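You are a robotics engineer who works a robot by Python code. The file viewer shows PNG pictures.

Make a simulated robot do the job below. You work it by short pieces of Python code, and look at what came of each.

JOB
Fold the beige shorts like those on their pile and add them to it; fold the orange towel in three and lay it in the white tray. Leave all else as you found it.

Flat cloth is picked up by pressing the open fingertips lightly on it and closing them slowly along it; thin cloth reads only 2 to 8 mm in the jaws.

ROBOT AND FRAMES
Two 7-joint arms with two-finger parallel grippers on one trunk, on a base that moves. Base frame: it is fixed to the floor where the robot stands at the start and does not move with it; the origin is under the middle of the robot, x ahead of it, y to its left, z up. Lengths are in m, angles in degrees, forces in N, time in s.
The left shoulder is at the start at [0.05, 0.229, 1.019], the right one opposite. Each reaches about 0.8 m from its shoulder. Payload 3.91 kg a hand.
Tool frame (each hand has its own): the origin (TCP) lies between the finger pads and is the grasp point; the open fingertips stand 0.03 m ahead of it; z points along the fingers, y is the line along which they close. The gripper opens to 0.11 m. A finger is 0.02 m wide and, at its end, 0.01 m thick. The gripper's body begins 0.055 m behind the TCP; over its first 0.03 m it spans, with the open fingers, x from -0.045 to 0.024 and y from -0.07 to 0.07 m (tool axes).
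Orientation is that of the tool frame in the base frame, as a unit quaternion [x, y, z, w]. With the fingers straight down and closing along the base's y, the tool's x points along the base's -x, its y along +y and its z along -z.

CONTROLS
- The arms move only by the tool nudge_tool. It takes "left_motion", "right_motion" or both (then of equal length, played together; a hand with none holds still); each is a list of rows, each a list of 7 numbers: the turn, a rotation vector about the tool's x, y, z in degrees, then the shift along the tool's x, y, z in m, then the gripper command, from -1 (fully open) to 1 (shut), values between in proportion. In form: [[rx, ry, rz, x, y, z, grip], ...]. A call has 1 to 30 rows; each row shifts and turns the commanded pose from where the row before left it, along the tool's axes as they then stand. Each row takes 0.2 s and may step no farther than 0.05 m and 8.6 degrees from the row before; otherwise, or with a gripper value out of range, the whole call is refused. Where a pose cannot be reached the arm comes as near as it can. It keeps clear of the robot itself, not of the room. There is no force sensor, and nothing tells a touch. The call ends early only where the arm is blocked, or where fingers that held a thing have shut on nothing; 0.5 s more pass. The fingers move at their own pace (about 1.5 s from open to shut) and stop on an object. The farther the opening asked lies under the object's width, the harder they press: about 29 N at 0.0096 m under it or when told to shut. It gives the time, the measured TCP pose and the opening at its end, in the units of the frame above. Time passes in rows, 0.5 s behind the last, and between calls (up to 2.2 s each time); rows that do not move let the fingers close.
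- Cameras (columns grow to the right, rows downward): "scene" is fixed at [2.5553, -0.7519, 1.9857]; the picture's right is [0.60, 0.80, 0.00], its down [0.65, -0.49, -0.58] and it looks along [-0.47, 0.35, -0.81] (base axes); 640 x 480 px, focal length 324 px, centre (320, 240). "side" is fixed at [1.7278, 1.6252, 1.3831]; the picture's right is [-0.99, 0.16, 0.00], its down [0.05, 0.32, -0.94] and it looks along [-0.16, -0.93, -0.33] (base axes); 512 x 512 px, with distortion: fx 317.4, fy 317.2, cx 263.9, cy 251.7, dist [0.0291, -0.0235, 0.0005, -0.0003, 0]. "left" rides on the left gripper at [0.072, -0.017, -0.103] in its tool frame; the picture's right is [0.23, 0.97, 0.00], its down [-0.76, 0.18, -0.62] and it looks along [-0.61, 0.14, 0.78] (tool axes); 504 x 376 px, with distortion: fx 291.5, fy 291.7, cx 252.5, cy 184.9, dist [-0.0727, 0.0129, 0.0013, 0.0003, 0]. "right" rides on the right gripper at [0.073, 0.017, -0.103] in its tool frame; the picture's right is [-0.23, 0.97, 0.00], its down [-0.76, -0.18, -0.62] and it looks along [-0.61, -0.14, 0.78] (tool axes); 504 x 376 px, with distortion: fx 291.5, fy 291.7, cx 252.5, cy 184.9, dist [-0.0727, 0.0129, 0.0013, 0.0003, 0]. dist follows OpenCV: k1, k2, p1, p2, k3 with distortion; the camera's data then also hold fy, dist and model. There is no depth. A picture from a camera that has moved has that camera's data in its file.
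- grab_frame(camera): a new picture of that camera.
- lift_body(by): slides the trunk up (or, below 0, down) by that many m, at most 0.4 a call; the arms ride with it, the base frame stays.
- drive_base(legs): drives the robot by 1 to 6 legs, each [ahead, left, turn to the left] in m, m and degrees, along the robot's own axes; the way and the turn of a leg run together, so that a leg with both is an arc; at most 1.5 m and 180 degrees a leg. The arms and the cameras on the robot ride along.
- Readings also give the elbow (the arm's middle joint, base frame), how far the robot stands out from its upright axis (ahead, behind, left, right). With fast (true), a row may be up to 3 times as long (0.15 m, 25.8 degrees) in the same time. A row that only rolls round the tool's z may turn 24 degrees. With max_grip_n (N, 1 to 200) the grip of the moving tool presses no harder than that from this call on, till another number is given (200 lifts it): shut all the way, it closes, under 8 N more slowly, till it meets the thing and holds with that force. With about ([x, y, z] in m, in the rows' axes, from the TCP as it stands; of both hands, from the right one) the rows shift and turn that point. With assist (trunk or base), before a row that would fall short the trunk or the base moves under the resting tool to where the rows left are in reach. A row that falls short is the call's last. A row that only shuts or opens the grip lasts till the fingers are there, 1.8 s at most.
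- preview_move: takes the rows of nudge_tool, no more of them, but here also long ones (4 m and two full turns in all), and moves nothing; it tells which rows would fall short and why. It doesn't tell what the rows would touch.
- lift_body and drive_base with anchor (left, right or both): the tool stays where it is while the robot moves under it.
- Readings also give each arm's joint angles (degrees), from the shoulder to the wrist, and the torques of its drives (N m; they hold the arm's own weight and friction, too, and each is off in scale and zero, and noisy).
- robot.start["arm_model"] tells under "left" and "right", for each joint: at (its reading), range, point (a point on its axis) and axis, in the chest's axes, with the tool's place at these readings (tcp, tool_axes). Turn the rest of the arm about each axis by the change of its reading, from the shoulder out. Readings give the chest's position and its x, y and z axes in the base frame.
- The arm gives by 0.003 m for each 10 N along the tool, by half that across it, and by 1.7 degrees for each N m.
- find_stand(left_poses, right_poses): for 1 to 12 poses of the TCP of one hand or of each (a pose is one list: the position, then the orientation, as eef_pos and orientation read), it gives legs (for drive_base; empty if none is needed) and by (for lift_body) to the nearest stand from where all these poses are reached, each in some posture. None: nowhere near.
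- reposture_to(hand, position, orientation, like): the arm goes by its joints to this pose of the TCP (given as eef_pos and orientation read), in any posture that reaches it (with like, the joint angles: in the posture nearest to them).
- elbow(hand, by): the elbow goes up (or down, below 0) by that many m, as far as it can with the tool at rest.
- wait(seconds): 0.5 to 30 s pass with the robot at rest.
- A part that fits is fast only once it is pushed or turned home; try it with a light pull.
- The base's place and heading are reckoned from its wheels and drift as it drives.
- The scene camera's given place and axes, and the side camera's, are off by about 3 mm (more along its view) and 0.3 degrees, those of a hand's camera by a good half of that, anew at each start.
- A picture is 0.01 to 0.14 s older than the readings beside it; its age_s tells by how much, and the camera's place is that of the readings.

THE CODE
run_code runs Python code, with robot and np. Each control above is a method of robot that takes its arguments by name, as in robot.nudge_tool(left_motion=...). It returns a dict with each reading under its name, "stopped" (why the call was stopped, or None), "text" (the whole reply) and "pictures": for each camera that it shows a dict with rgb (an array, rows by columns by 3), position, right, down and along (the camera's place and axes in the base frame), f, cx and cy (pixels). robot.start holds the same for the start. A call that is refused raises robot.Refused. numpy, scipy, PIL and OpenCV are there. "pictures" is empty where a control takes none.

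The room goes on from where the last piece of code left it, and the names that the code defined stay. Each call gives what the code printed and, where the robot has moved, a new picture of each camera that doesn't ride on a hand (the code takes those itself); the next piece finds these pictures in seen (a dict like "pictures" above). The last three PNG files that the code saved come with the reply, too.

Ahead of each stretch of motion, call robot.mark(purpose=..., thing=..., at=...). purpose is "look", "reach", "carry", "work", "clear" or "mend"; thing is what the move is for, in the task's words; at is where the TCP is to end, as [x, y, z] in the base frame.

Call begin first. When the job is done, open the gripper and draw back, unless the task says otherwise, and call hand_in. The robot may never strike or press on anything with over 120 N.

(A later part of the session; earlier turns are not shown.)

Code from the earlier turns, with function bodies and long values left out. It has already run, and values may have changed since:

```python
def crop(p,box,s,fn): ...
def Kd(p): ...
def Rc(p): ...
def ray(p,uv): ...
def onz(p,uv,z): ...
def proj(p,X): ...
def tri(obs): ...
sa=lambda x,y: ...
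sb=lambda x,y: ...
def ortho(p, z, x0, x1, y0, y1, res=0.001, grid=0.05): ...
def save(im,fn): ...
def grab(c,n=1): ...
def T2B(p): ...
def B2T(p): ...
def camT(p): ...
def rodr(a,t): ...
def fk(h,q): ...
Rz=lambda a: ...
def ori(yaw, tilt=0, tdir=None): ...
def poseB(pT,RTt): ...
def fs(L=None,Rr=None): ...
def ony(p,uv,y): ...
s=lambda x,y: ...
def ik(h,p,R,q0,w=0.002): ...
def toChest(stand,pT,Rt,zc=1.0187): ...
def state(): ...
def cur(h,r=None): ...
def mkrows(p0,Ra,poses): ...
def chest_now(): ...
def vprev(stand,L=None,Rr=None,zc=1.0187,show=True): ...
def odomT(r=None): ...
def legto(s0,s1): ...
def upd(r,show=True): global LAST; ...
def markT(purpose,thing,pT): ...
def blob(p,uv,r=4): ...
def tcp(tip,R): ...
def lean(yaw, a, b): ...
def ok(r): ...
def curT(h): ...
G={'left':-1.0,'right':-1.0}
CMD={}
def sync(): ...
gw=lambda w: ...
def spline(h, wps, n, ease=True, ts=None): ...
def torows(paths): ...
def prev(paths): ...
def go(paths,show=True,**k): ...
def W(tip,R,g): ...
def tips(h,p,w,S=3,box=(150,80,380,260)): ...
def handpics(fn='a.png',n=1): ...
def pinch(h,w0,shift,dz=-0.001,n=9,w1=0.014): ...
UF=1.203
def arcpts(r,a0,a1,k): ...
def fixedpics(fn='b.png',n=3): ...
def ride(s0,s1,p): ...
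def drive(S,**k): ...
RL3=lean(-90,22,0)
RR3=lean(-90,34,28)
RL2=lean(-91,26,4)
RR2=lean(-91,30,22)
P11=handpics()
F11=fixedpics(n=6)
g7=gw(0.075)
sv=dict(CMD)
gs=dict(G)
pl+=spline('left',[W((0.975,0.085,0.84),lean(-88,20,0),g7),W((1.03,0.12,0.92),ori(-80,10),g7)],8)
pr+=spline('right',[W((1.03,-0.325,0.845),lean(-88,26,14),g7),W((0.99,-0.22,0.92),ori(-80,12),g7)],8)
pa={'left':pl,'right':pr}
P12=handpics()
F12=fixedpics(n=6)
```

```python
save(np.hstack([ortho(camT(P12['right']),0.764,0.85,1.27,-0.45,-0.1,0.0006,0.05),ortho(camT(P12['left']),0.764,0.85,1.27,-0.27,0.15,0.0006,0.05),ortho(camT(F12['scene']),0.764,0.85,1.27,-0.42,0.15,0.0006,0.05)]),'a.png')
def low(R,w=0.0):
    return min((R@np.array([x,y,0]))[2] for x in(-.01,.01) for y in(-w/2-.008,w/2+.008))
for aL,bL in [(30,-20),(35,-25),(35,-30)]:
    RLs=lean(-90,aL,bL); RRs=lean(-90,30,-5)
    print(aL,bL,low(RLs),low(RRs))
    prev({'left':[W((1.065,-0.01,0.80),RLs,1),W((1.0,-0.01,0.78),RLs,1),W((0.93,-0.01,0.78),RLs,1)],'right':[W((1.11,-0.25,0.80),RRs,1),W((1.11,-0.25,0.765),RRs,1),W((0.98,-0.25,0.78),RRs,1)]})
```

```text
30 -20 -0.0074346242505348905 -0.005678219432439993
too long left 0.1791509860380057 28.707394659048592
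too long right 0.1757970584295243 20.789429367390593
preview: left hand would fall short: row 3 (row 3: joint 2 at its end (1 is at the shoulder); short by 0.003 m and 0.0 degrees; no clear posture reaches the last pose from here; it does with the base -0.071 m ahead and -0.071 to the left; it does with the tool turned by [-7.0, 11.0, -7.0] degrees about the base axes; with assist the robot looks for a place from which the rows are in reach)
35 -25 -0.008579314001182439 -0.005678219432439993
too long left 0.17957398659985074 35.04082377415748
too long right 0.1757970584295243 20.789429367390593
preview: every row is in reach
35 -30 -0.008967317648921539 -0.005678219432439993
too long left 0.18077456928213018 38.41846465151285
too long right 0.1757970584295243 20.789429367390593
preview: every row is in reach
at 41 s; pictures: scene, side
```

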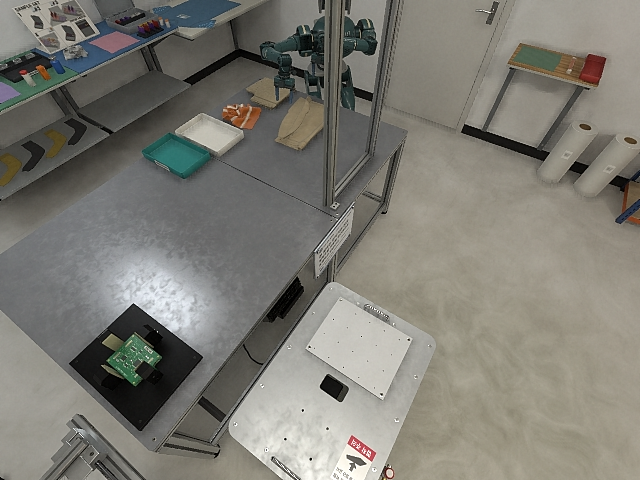

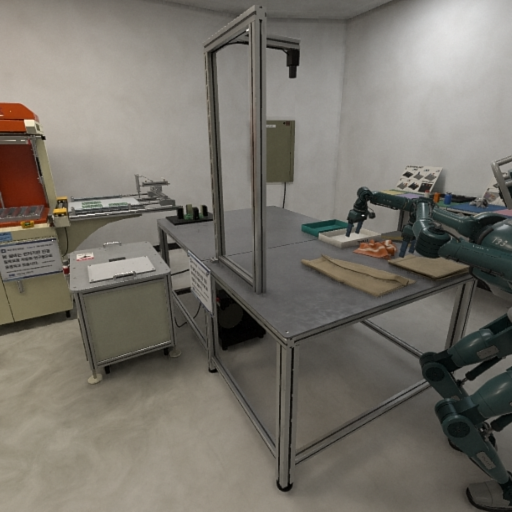

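View /workdir/runs/start0/a.png

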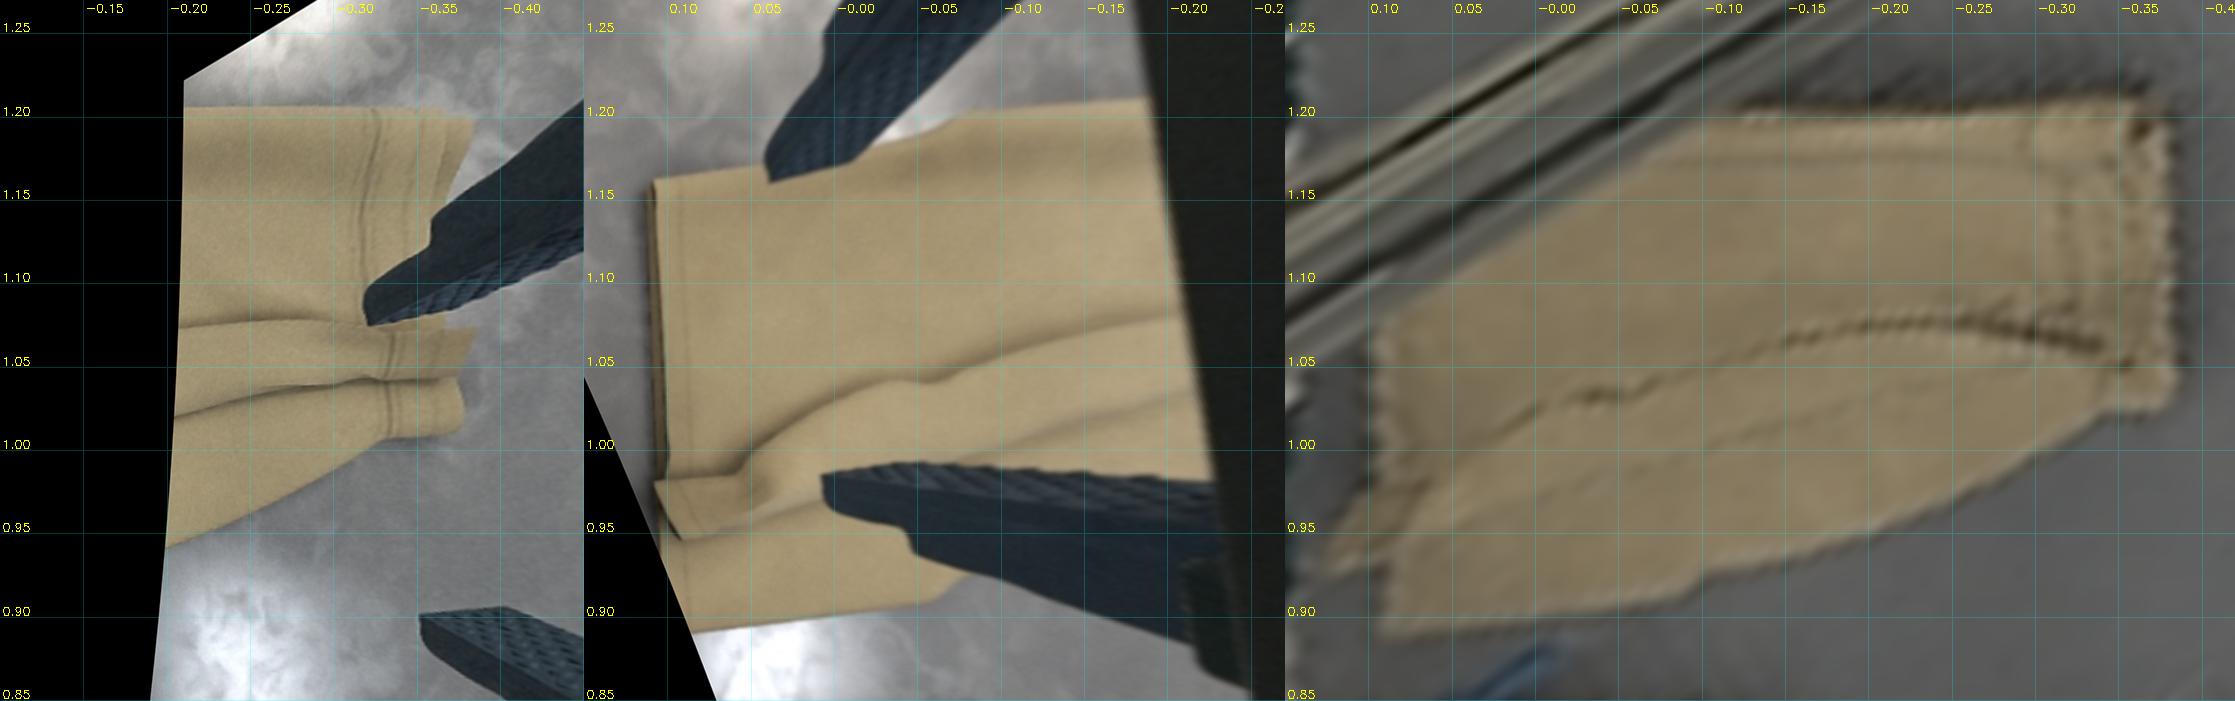

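```python
markT('mend','beige shorts',(0.97,-0.21,0.84))
RLs=lean(-90,35,-26); RRs=lean(-90,28,-8)
zl=0.762-low(RLs); zr=0.762-low(RRs)
ts=np.array([0,0.3,0.45,0.62,0.85,1.0])
pa={'left':spline('left',[W((1.075,0.0,0.815),RLs,1),W((1.065,-0.035,zl),RLs,1),W((1.015,-0.035,zl+0.003),RLs,1),W((0.945,-0.033,zl+0.012),RLs,1),W((0.935,-0.02,zl+0.05),RLs,1)],24,ts=ts),
    'right':spline('right',[W((1.095,-0.225,0.815),RRs,1),W((1.10,-0.23,zr),RRs,1),W((1.055,-0.23,zr+0.003),RRs,1),W((0.985,-0.23,zr+0.012),RRs,1),W((0.965,-0.22,zr+0.05),RRs,1)],24,ts=ts)}
for h in pa:
    pa[h]=[(p,R,1.0 if i>1 else g) for i,(p,R,g) in enumerate(pa[h])]
if prev(pa): r=go(pa)
P13=handpics(); F13=fixedpics(n=6)
save(np.hstack([ortho(camT(F13['side']),0.757,0.8,1.3,-0.45,0.17,0.0008,0.05),ortho(camT(F13['scene']),0.757,0.8,1.3,-0.45,0.17,0.0008,0.05)]),'c.png')
```

```text
preview: every row is in reach
t 45.7 stopped None chest z 1.0187
  left tip [ 0.9351 -0.0203  0.8208] err mm [ 0.1 -0.3  0.2] rot 0.1 w 0.0 q [75.1, -20.8, -82.1, 71.0, 62.8, -56.1, 54.7] tau [11.65, -4.21, 6.26, 2.32, 0.05, 0.55, 0.06]
  right tip [ 0.9651 -0.2192  0.8172] err mm [-0.1  0.8 -0.6] rot 0.4 w 0.0 q [95.6, 62.7, -99.3, 91.0, -116.7, 85.2, -106.0] tau [11.75, 0.28, 6.16, 0.12, -0.43, 0.01, -0.06]
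at 46 s; pictures: scene, side, a.png, b.png, c.png
```

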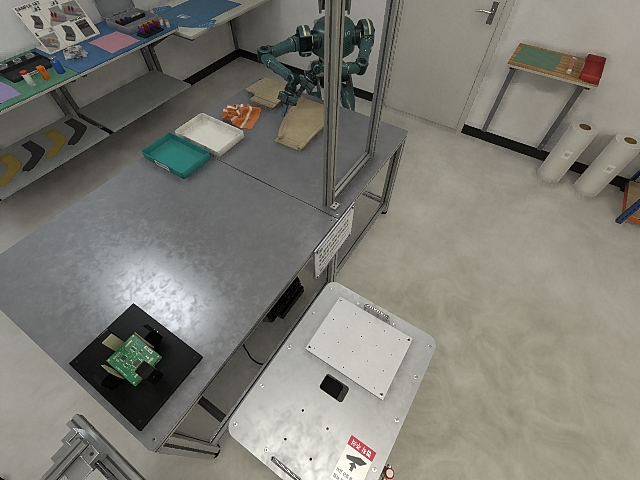

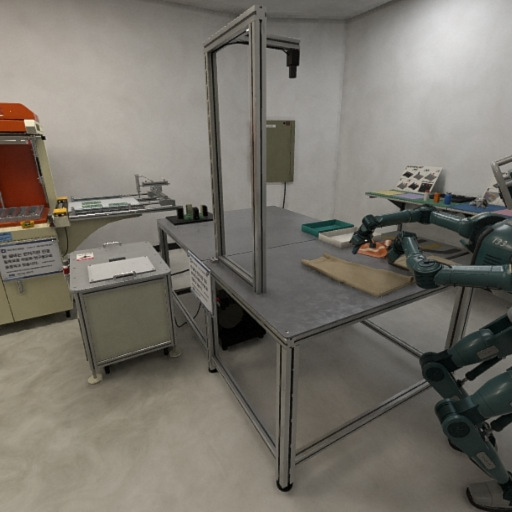

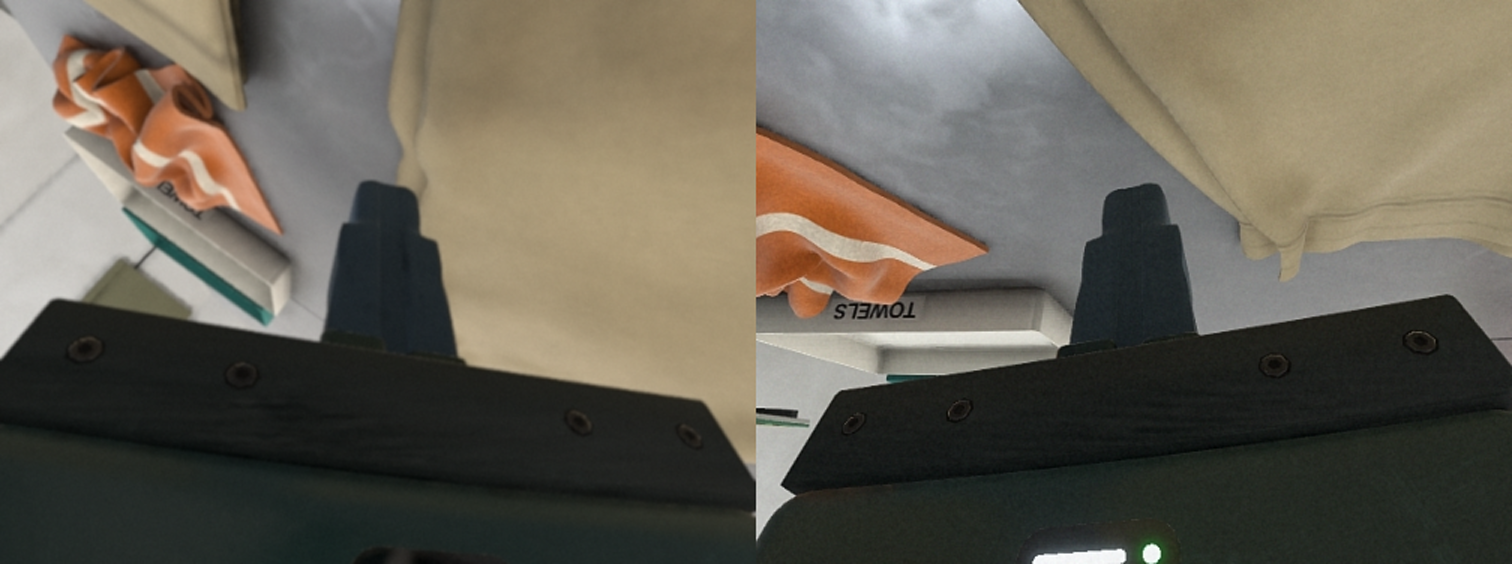

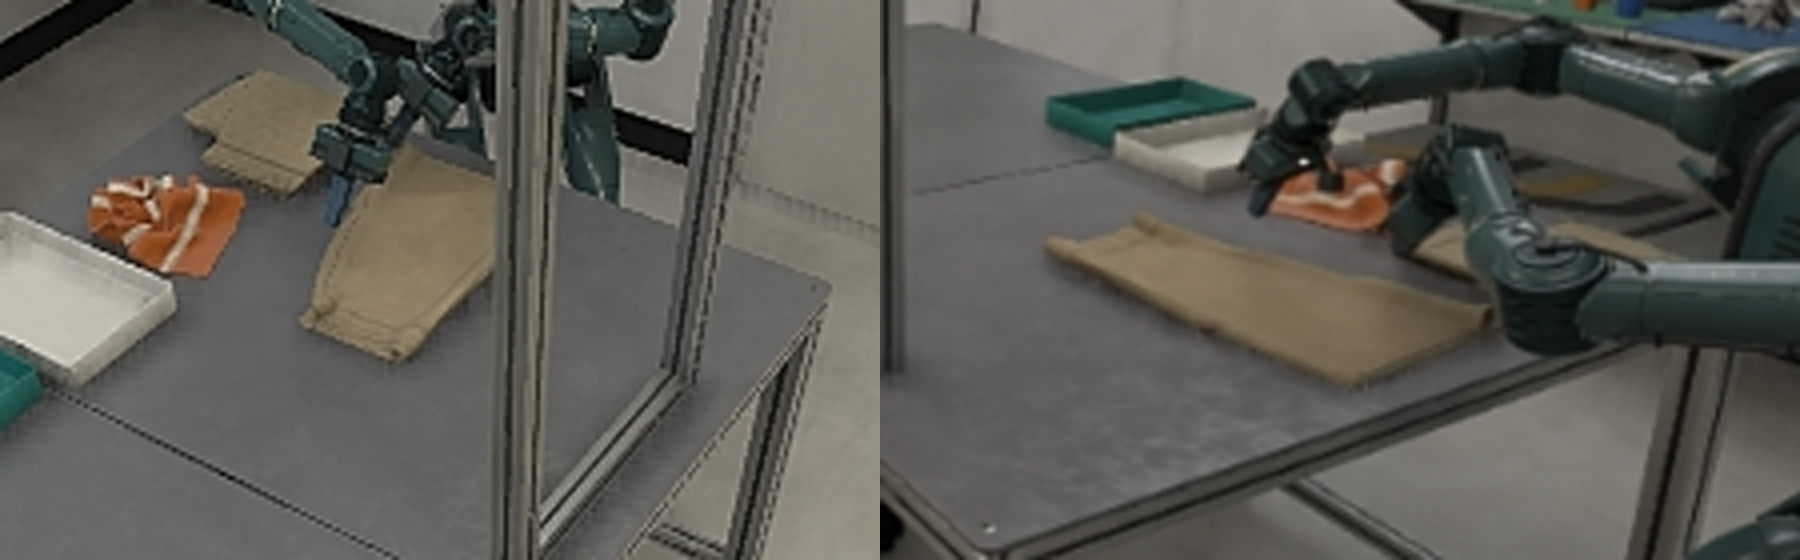

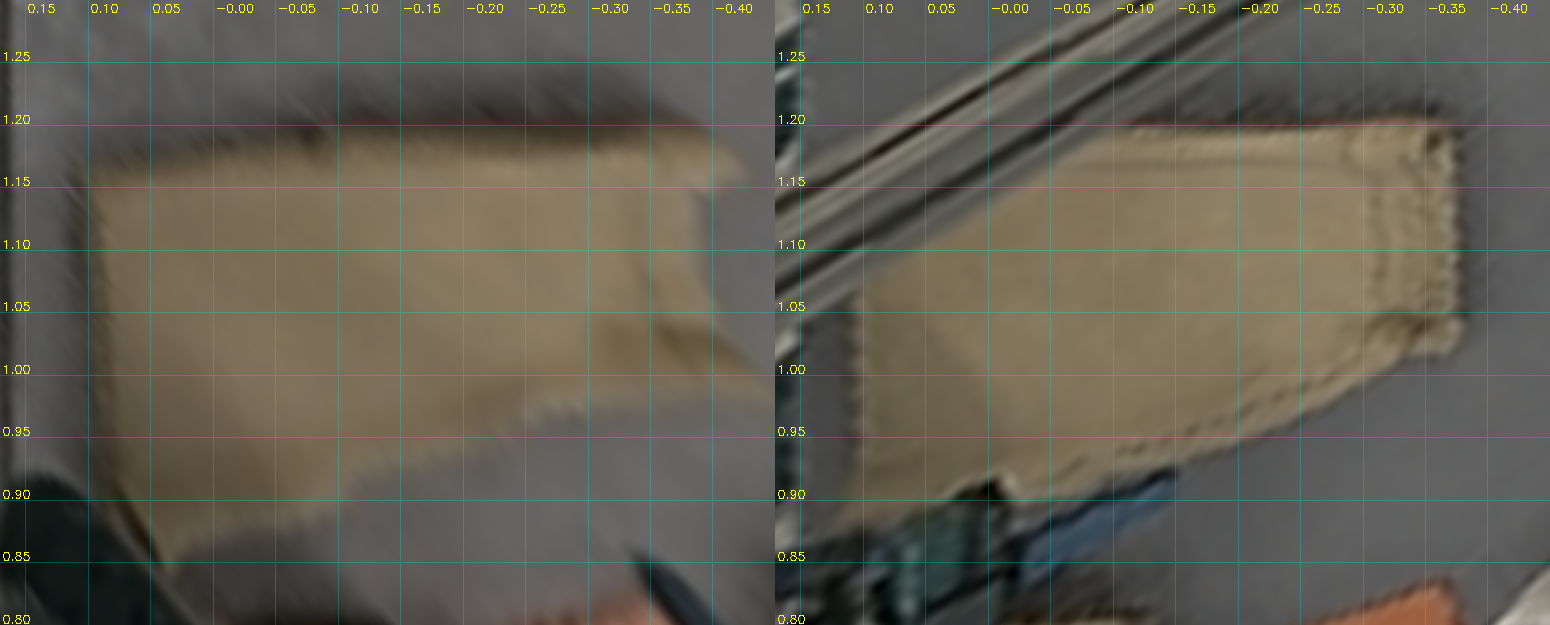

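```python
S3=(1.035,0.48,-88); S4=(0.66,0.56,-88)
def oriF(h,t=0,b=0):
    # closing along v; t: fingers lean toward -v; b: fingers lean toward +u
    R=ori(180 if h=='left' else 0)
    return rodr(np.array([-1.,0,0]),np.radians(t))@rodr(np.array([0,-1.,0]),np.radians(b))@R
print(oriF('left',30)[:,2],oriF('right',0,20)[:,2])
def seq(h,u3,u4):
    mid=ori(-135 if h=='left' else -45)
    return [(tcp((u3,-0.03,0.92),mid),mid,S3),(tcp((u3,-0.09,0.86),oriF(h)),oriF(h),S3),(tcp((u3,-0.105,0.75),oriF(h)),oriF(h),S3),(tcp((u3,-0.06,1.05),oriF(h,10)),oriF(h,10),S3),
      (tcp((u4,-0.12,1.02),oriF(h,25)),oriF(h,25),S4),(tcp((u4,0.0,0.91),oriF(h,40)),oriF(h,40),S4),(tcp((u4,0.105,0.80),oriF(h,60)),oriF(h,60),S4),(tcp((u4,0.17,0.84),oriF(h,60)),oriF(h,60),S4)]
for zc in (1.0187,1.08):
    r=vprev(S3,L=seq('left',1.165,0.785),Rr=seq('right',0.955,0.575),zc=zc)
```

```text
[ 0.        -0.5       -0.8660254] [ 0.34202014  0.         -0.93969262]
(1.035, 0.48, -88) left hand would fall short: row 8 (row 8: joint 4 at its end (1 is at the shoulder); short by 0.03 m and 0.0 degrees; the last pose is in reach with the trunk moved by 0.1 m; with assist the robot looks for a place from which the rows are in reach)
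right hand would fall short: row 2, 3, 4, 5, 6, 7, 8 (row 2: joint 7 at its end (1 is at the shoulder); short by 0.072 m and 39.0 degrees; the last pose is in reach with the trunk moved by 0.05 m; with assist the robot looks for a place from which the rows are in reach)
(1.035, 0.48, -88) right hand would fall short: row 2, 3, 4, 5, 6, 7 (row 2: joint 7 at its end (1 is at the shoulder); short by 0.072 m and 38.0 degrees; another posture of the arm reaches the last pose; with assist the robot looks for a place from which the rows are in reach)
at 46 s; pictures: scene, side
```

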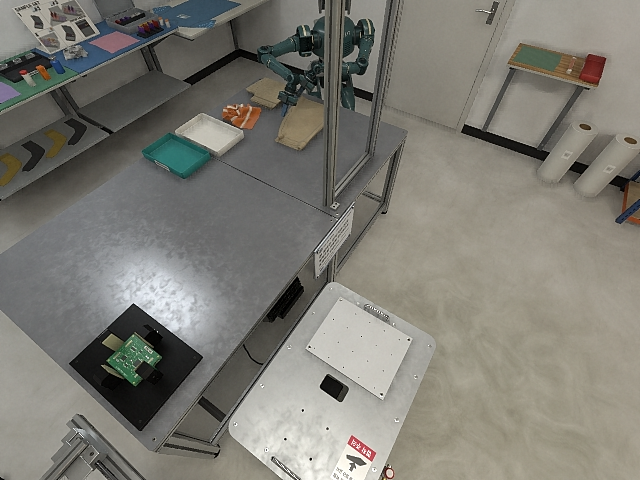

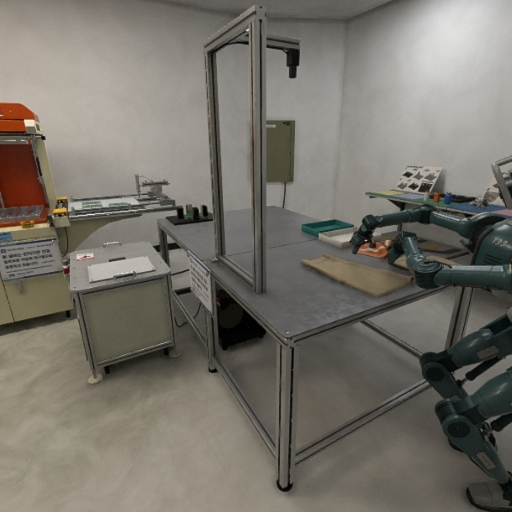

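```python
def oriF(h,t=0,b=0):
    return rodr(np.array([-1.,0,0]),np.radians(t))@rodr(np.array([0,-1.,0]),np.radians(b))@ori(180)
def seq(h,u3,u4,S4):
    mid=ori(-135)
    return [(tcp((u3,-0.03,0.92),mid),mid,S3),(tcp((u3,-0.09,0.86),oriF(h)),oriF(h),S3),(tcp((u3,-0.105,0.75),oriF(h)),oriF(h),S3),(tcp((u3,-0.06,1.05),oriF(h,10)),oriF(h,10),S3),
      (tcp((u4,-0.13,1.02),oriF(h,25)),oriF(h,25),S4),(tcp((u4,0.0,0.91),oriF(h,40)),oriF(h,40),S4),(tcp((u4,0.105,0.80),oriF(h,60)),oriF(h,60),S4),(tcp((u4,0.17,0.84),oriF(h,60)),oriF(h,60),S4)]
for S4 in [(0.66,0.56,-88),(0.66,0.6,-88)]:
    r=vprev(S3,L=seq('left',1.165,0.785,S4),Rr=seq('right',0.955,0.575,S4))
```

```text
(1.035, 0.48, -88) left hand would fall short: row 8 (row 8: joint 4 at its end (1 is at the shoulder); short by 0.03 m and 0.0 degrees; the last pose is in reach with the trunk moved by 0.1 m; with assist the robot looks for a place from which the rows are in reach)
right hand would fall short: row 8 (row 8: joint 4 at its end (1 is at the shoulder); short by 0.018 m and 0.0 degrees; the last pose is in reach with the trunk moved by 0.05 m; with assist the robot looks for a place from which the rows are in reach)
(1.035, 0.48, -88) left hand would fall short: row 5 (row 5: the arm is stretched; short by 0.041 m and 3.0 degrees; another posture of the arm reaches the last pose; with assist the robot looks for a place from which the rows are in reach)
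right hand would fall short: row 5 (row 5: the arm is stretched; short by 0.035 m and 3.0 degrees; the last pose is in reach with the trunk moved by 0.05 m; with assist the robot looks for a place from which the rows are in reach)
at 46 s; pictures: scene, side
```

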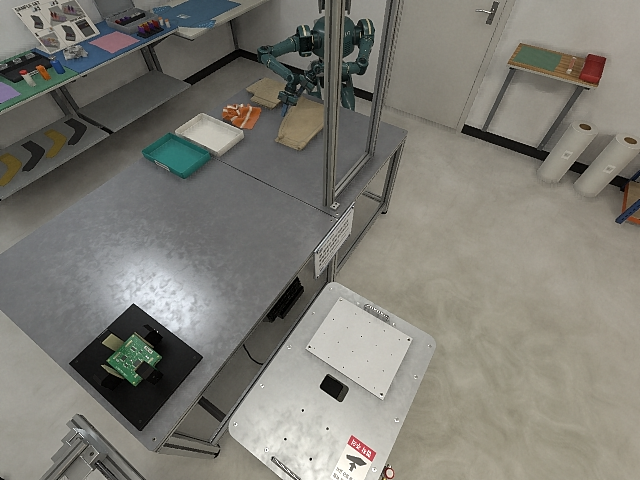

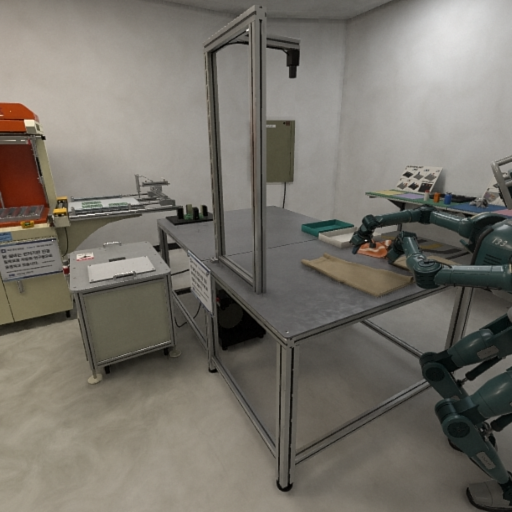

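```python
markT('reach','beige shorts',(0.955,-0.105,0.79))
r=drive((1.035,0.486,-88),anchor='both'); print(r['text'][:200])
for h in ('left','right'): print(r[h+'_joint angles'])
g9=gw(0.09)
pa={'left':spline('left',[W((1.06,-0.04,0.88),lean(-130,18,0),gw(0.05)),W((1.165,-0.09,0.88),oriF('left'),g9)],16),
    'right':spline('right',[W((0.945,-0.16,0.875),lean(-130,14,0),gw(0.05)),W((0.955,-0.10,0.88),oriF('right'),g9)],16)}
prev(pa)
```

```text
legs [[0.053, 0.123, -43.8]]
t 52.3 stopped None base [  1.037   0.492 -89.4  ]
  left tip [ 0.9231 -0.0182  0.8209] w 0.0
  right tip [ 0.9484 -0.2182  0.817 ] w 0.0
time: 52.3
left_eef_pos: [0.8762, 0.3245, 0.843]
left_orientation: [0.484, 0.796, -0.346, 0.113]
left_gripper_width: 0.0
left_joint angles: [74.3, 9.7, -80.2, 99.3, 41.4, -73.4, 95.8]
left_joint torqu
[74.3, 9.7, -80.2, 99.3, 41.4, -73.4, 95.8]
[91.3, 5.8, -95.7, 45.5, -110.2, 71.5, -135.9]
too long left 0.02325243867126111 8.965543356107123
preview: every row is in reach
at 52 s; pictures: scene, side
```

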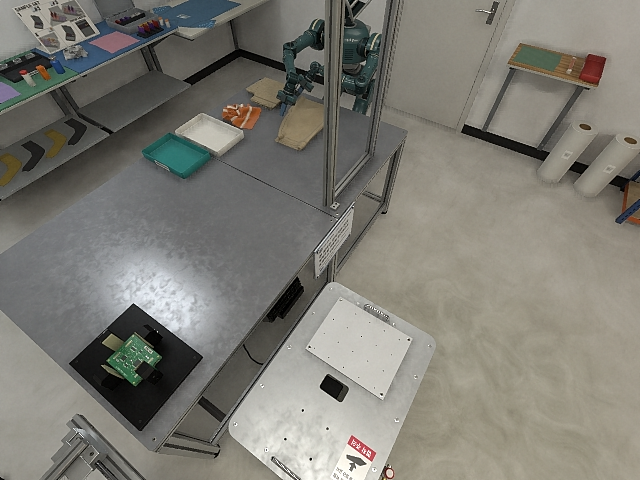

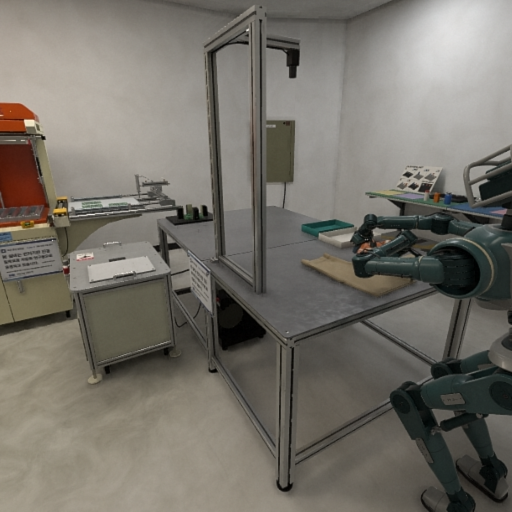

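```python
pa={'left':spline('left',[W((1.05,-0.04,0.88),lean(-130,18,0),gw(0.05)),W((1.155,-0.085,0.88),oriF('left'),g9)],18),
    'right':spline('right',[W((0.935,-0.16,0.875),lean(-130,14,0),gw(0.05)),W((0.945,-0.10,0.88),oriF('right'),g9)],18)}
if prev(pa): r=go(pa)
P14=handpics(); F14=fixedpics(n=6)
save(np.hstack([ortho(camT(P14['left']),0.757,0.6,1.3,-0.45,0.2,0.0008,0.05),ortho(camT(P14['right']),0.757,0.6,1.3,-0.45,0.2,0.0008,0.05)]),'c.png')
```

```text
preview: every row is in reach
t 56.5 stopped None chest z 1.0197
  left tip [ 1.1549 -0.0849  0.8804] err mm [-0.1  0.2  0.4] rot 0.3 w 0.0909 q [94.1, 17.9, -81.1, 62.1, 88.6, -100.6, -46.6] tau [15.7, -0.09, 5.39, 1.0, 0.14, 0.0, 0.15]
  right tip [ 0.9445 -0.0997  0.8801] err mm [-0.5  0.1  0.1] rot 0.3 w 0.0898 q [94.9, 13.0, -82.3, 54.5, -91.0, 100.1, -47.5] tau [15.69, 0.47, 4.59, 0.55, 0.03, -0.13, -0.1]
at 57 s; pictures: scene, side, a.png, b.png, c.png
```

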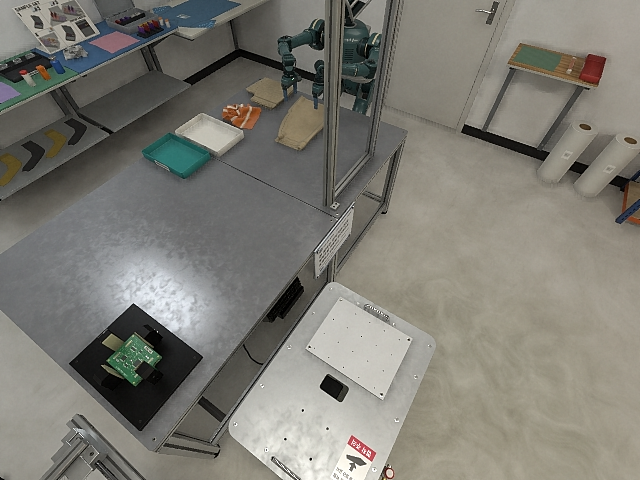

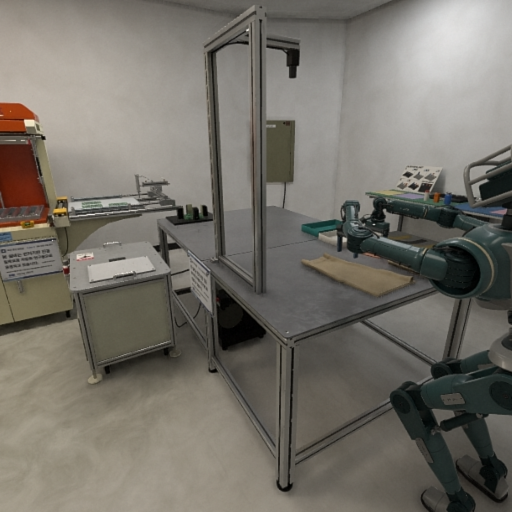

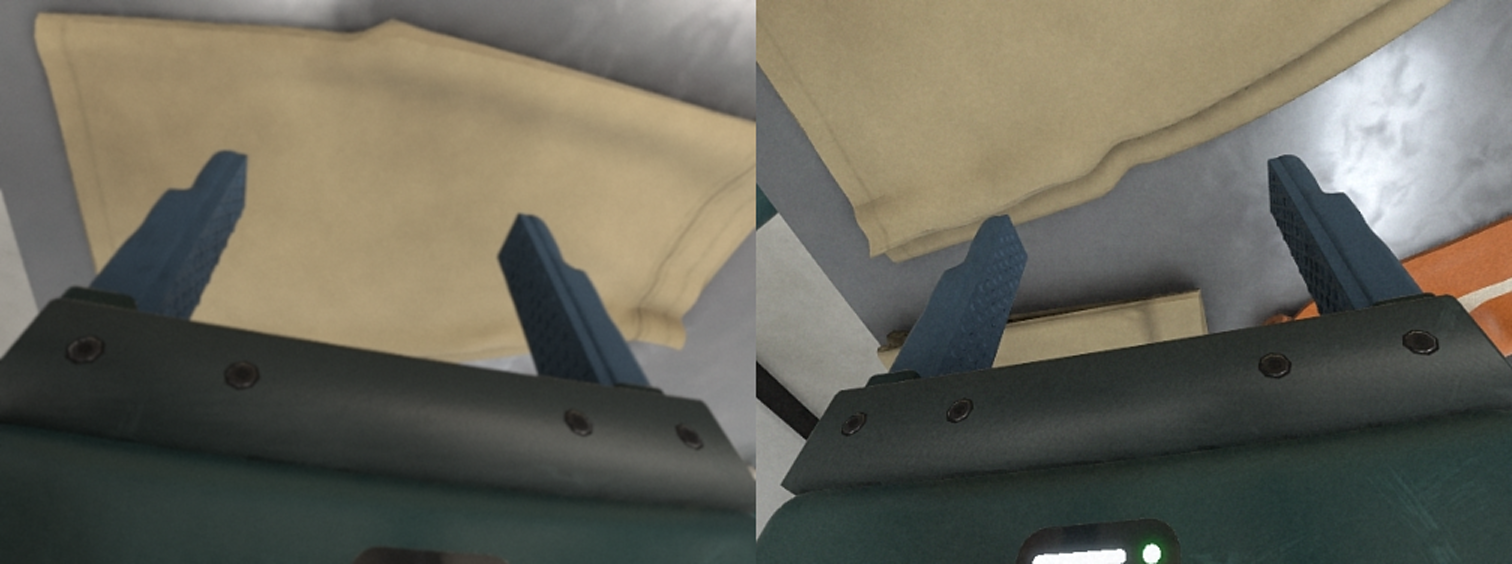

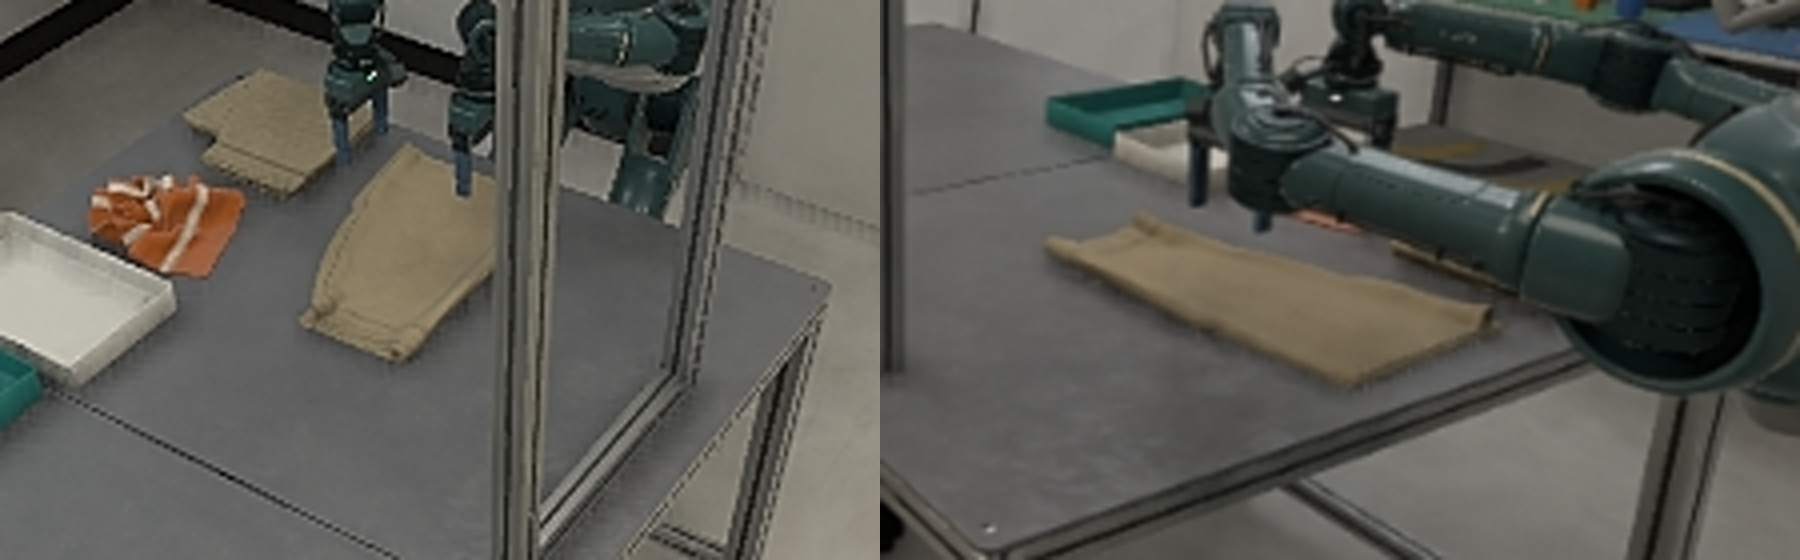

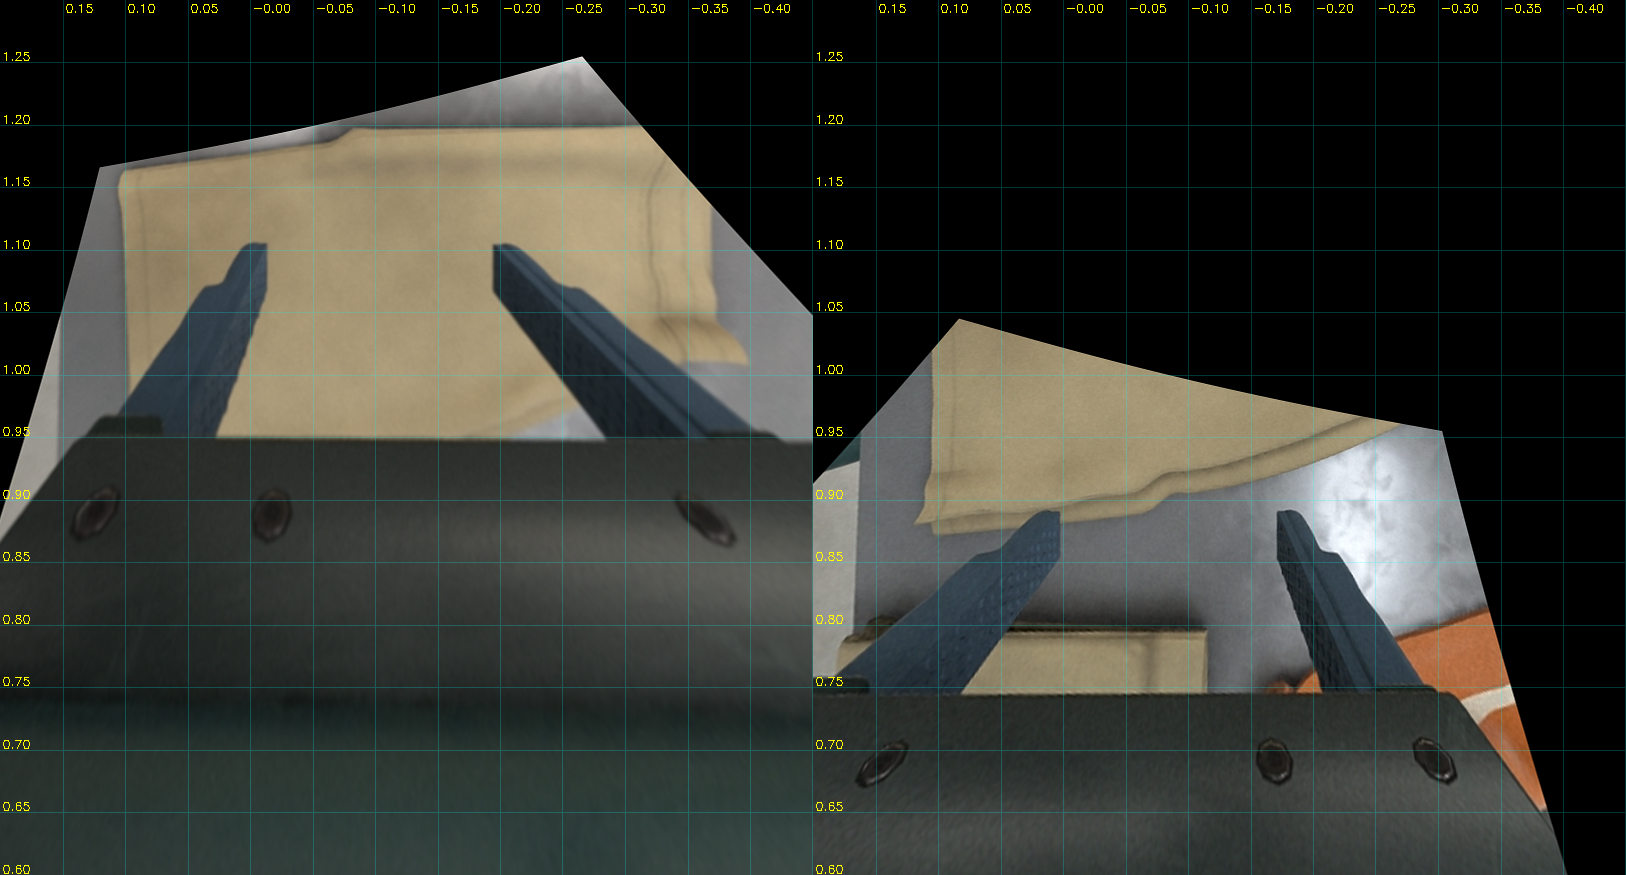

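```python
markT('reach','beige shorts',(0.955,-0.099,0.782))
RF=oriF('left')
pa={'left':spline('left',[W((1.156,-0.103,0.79),RF,g9),W((1.156,-0.105,0.7525),RF,g9)],8),
    'right':spline('right',[W((0.954,-0.099,0.79),RF,g9),W((0.955,-0.099,0.7525),RF,g9)],8)}
r=go(pa)
P15=handpics()
```

```text
t 58.7 stopped None chest z 1.0195
  left tip [ 1.1558 -0.1042  0.7525] err mm [-0.2  0.9  0. ] rot 0.3 w 0.0881 q [83.0, 15.3, -85.7, 55.4, 83.0, -88.1, -50.5] tau [15.99, -0.19, 5.31, 1.4, 0.03, -0.14, 0.04]
  right tip [ 0.9547 -0.0992  0.7548] err mm [-0.4 -0.2  2.3] rot 0.2 w 0.0898 q [83.6, 12.7, -86.6, 55.8, -96.2, 88.1, -46.1] tau [12.93, -0.17, 3.57, 0.67, 0.23, -0.22, -0.05]
at 59 s; pictures: scene, side, a.png
```

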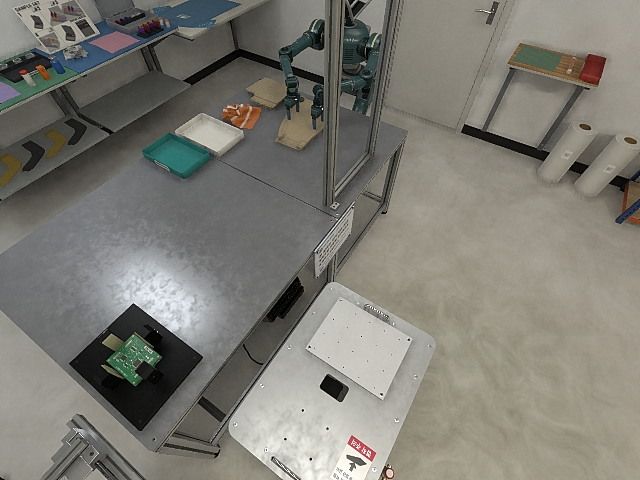

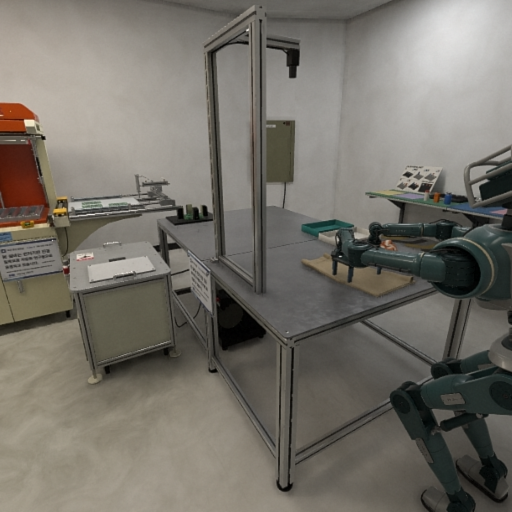

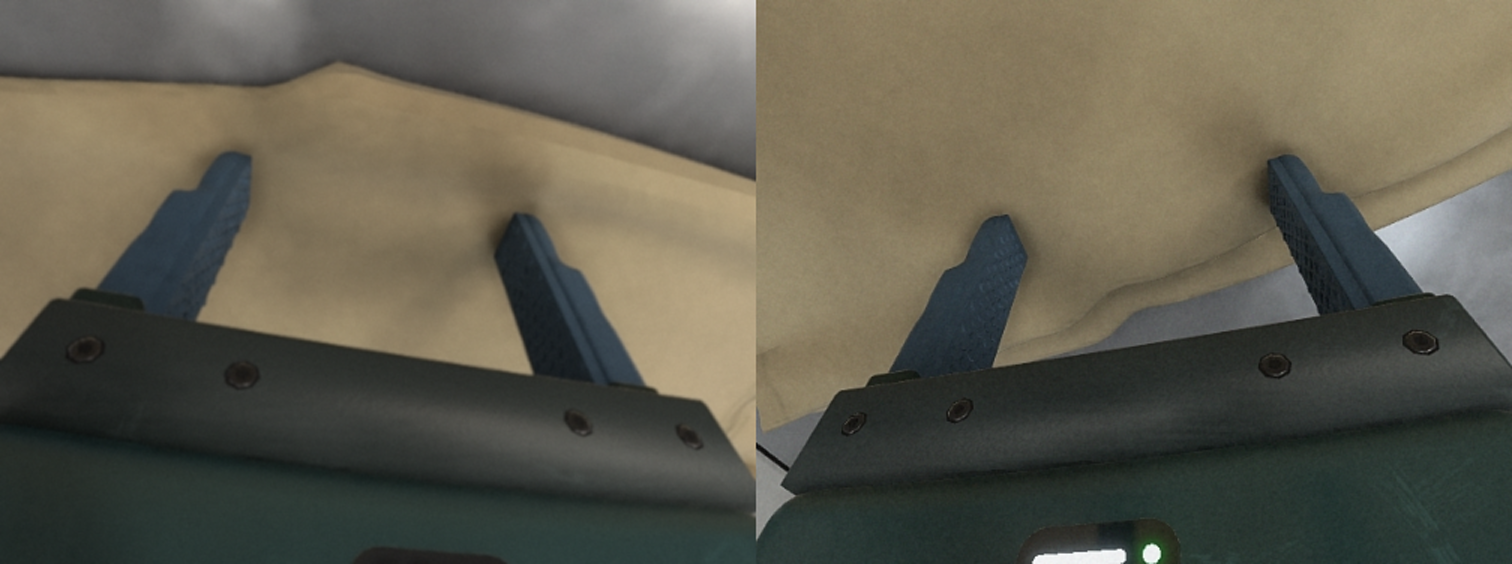

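```python
markT('work','beige shorts',(0.955,-0.099,0.782))
pl=pinch('left',0.09,(0,0,0),dz=-0.0025,n=14,w1=0.022); pr=pinch('right',0.09,(0,0,0),dz=-0.0003,n=14,w1=0.022)
pl=[(pl[0][0],pl[0][1],g9)]+pl; pr=[(pr[0][0],pr[0][1],g9)]+pr
r=go({'left':pl,'right':pr})
P16=handpics(); F16=fixedpics(n=4)
```

```text
t 66.5 stopped None chest z 1.0196
  left tip [ 1.1558 -0.1038  0.753 ] err mm [-0.1  1.3  1.8] rot 0.3 w 0.0105 q [82.8, 15.3, -85.2, 55.4, 82.8, -88.3, -50.7] tau [15.08, -0.81, 4.17, 1.59, 0.06, -0.05, 0.05]
  right tip [ 0.9564 -0.1     0.7576] err mm [ 1.4 -0.7  5.2] rot 0.5 w 0.0089 q [83.9, 12.5, -86.7, 55.9, -96.4, 88.0, -46.0] tau [10.99, 0.89, 2.44, 0.8, 0.19, 0.3, -0.01]
at 66 s; pictures: scene, side, a.png, b.png
```

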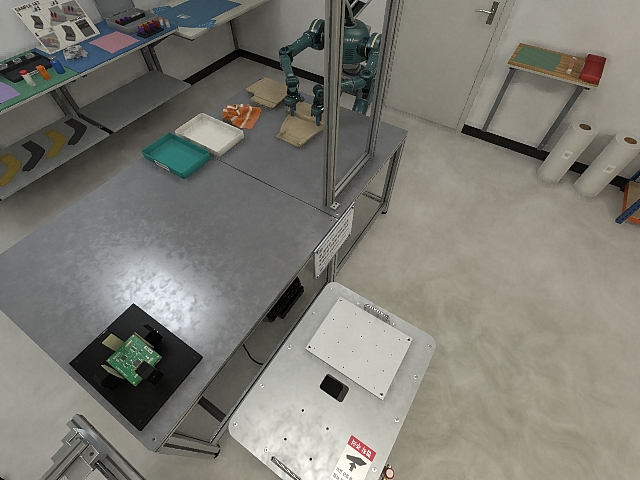

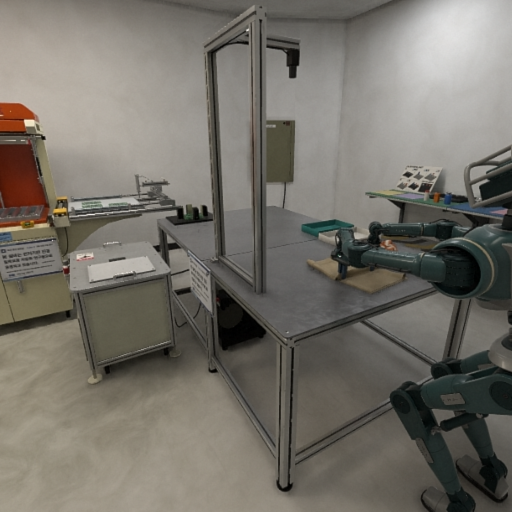

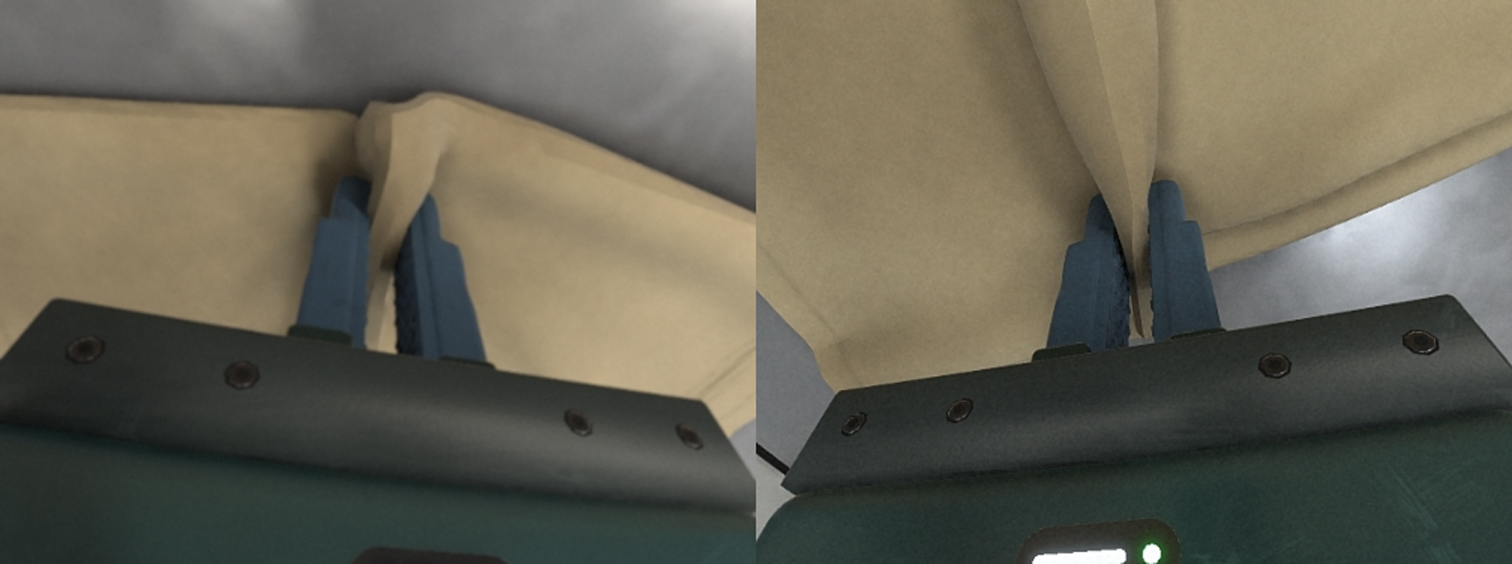

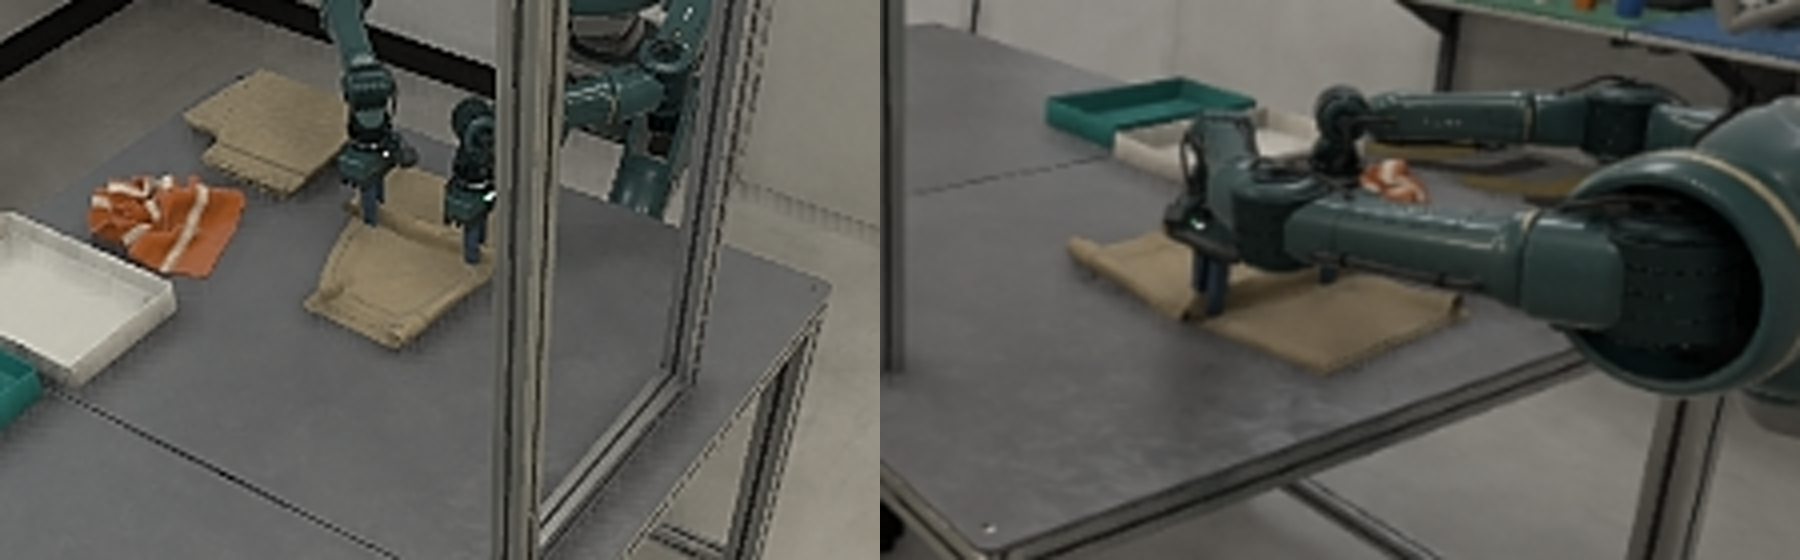

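```python
markT('work','beige shorts',(0.955,-0.095,0.88))
pa={'left':spline('left',[W((1.156,-0.103,0.85),oriF('left',3),1)],6),
    'right':spline('right',[W((0.956,-0.099,0.853),oriF('left',3),1)],6)}
r=go(pa)
P17=handpics(); F17=fixedpics(n=4)
```

```text
t 68.1 stopped None chest z 1.0195
  left tip [ 1.1556 -0.1028  0.8494] err mm [-0.3  0.  -0.6] rot 0.5 w 0.0102 q [91.5, 17.4, -82.3, 60.4, 85.5, -95.7, -47.7] tau [17.1, -0.09, 5.92, 1.04, -0.01, -0.17, 0.02]
  right tip [ 0.9561 -0.0988  0.8519] err mm [ 0.   0.1 -1.1] rot 0.4 w 0.0078 q [92.4, 14.2, -83.5, 60.1, -93.4, 95.3, -43.7] tau [16.85, 0.28, 5.35, 0.54, -0.03, -0.15, -0.1]
at 68 s; pictures: scene, side, a.png, b.png
```

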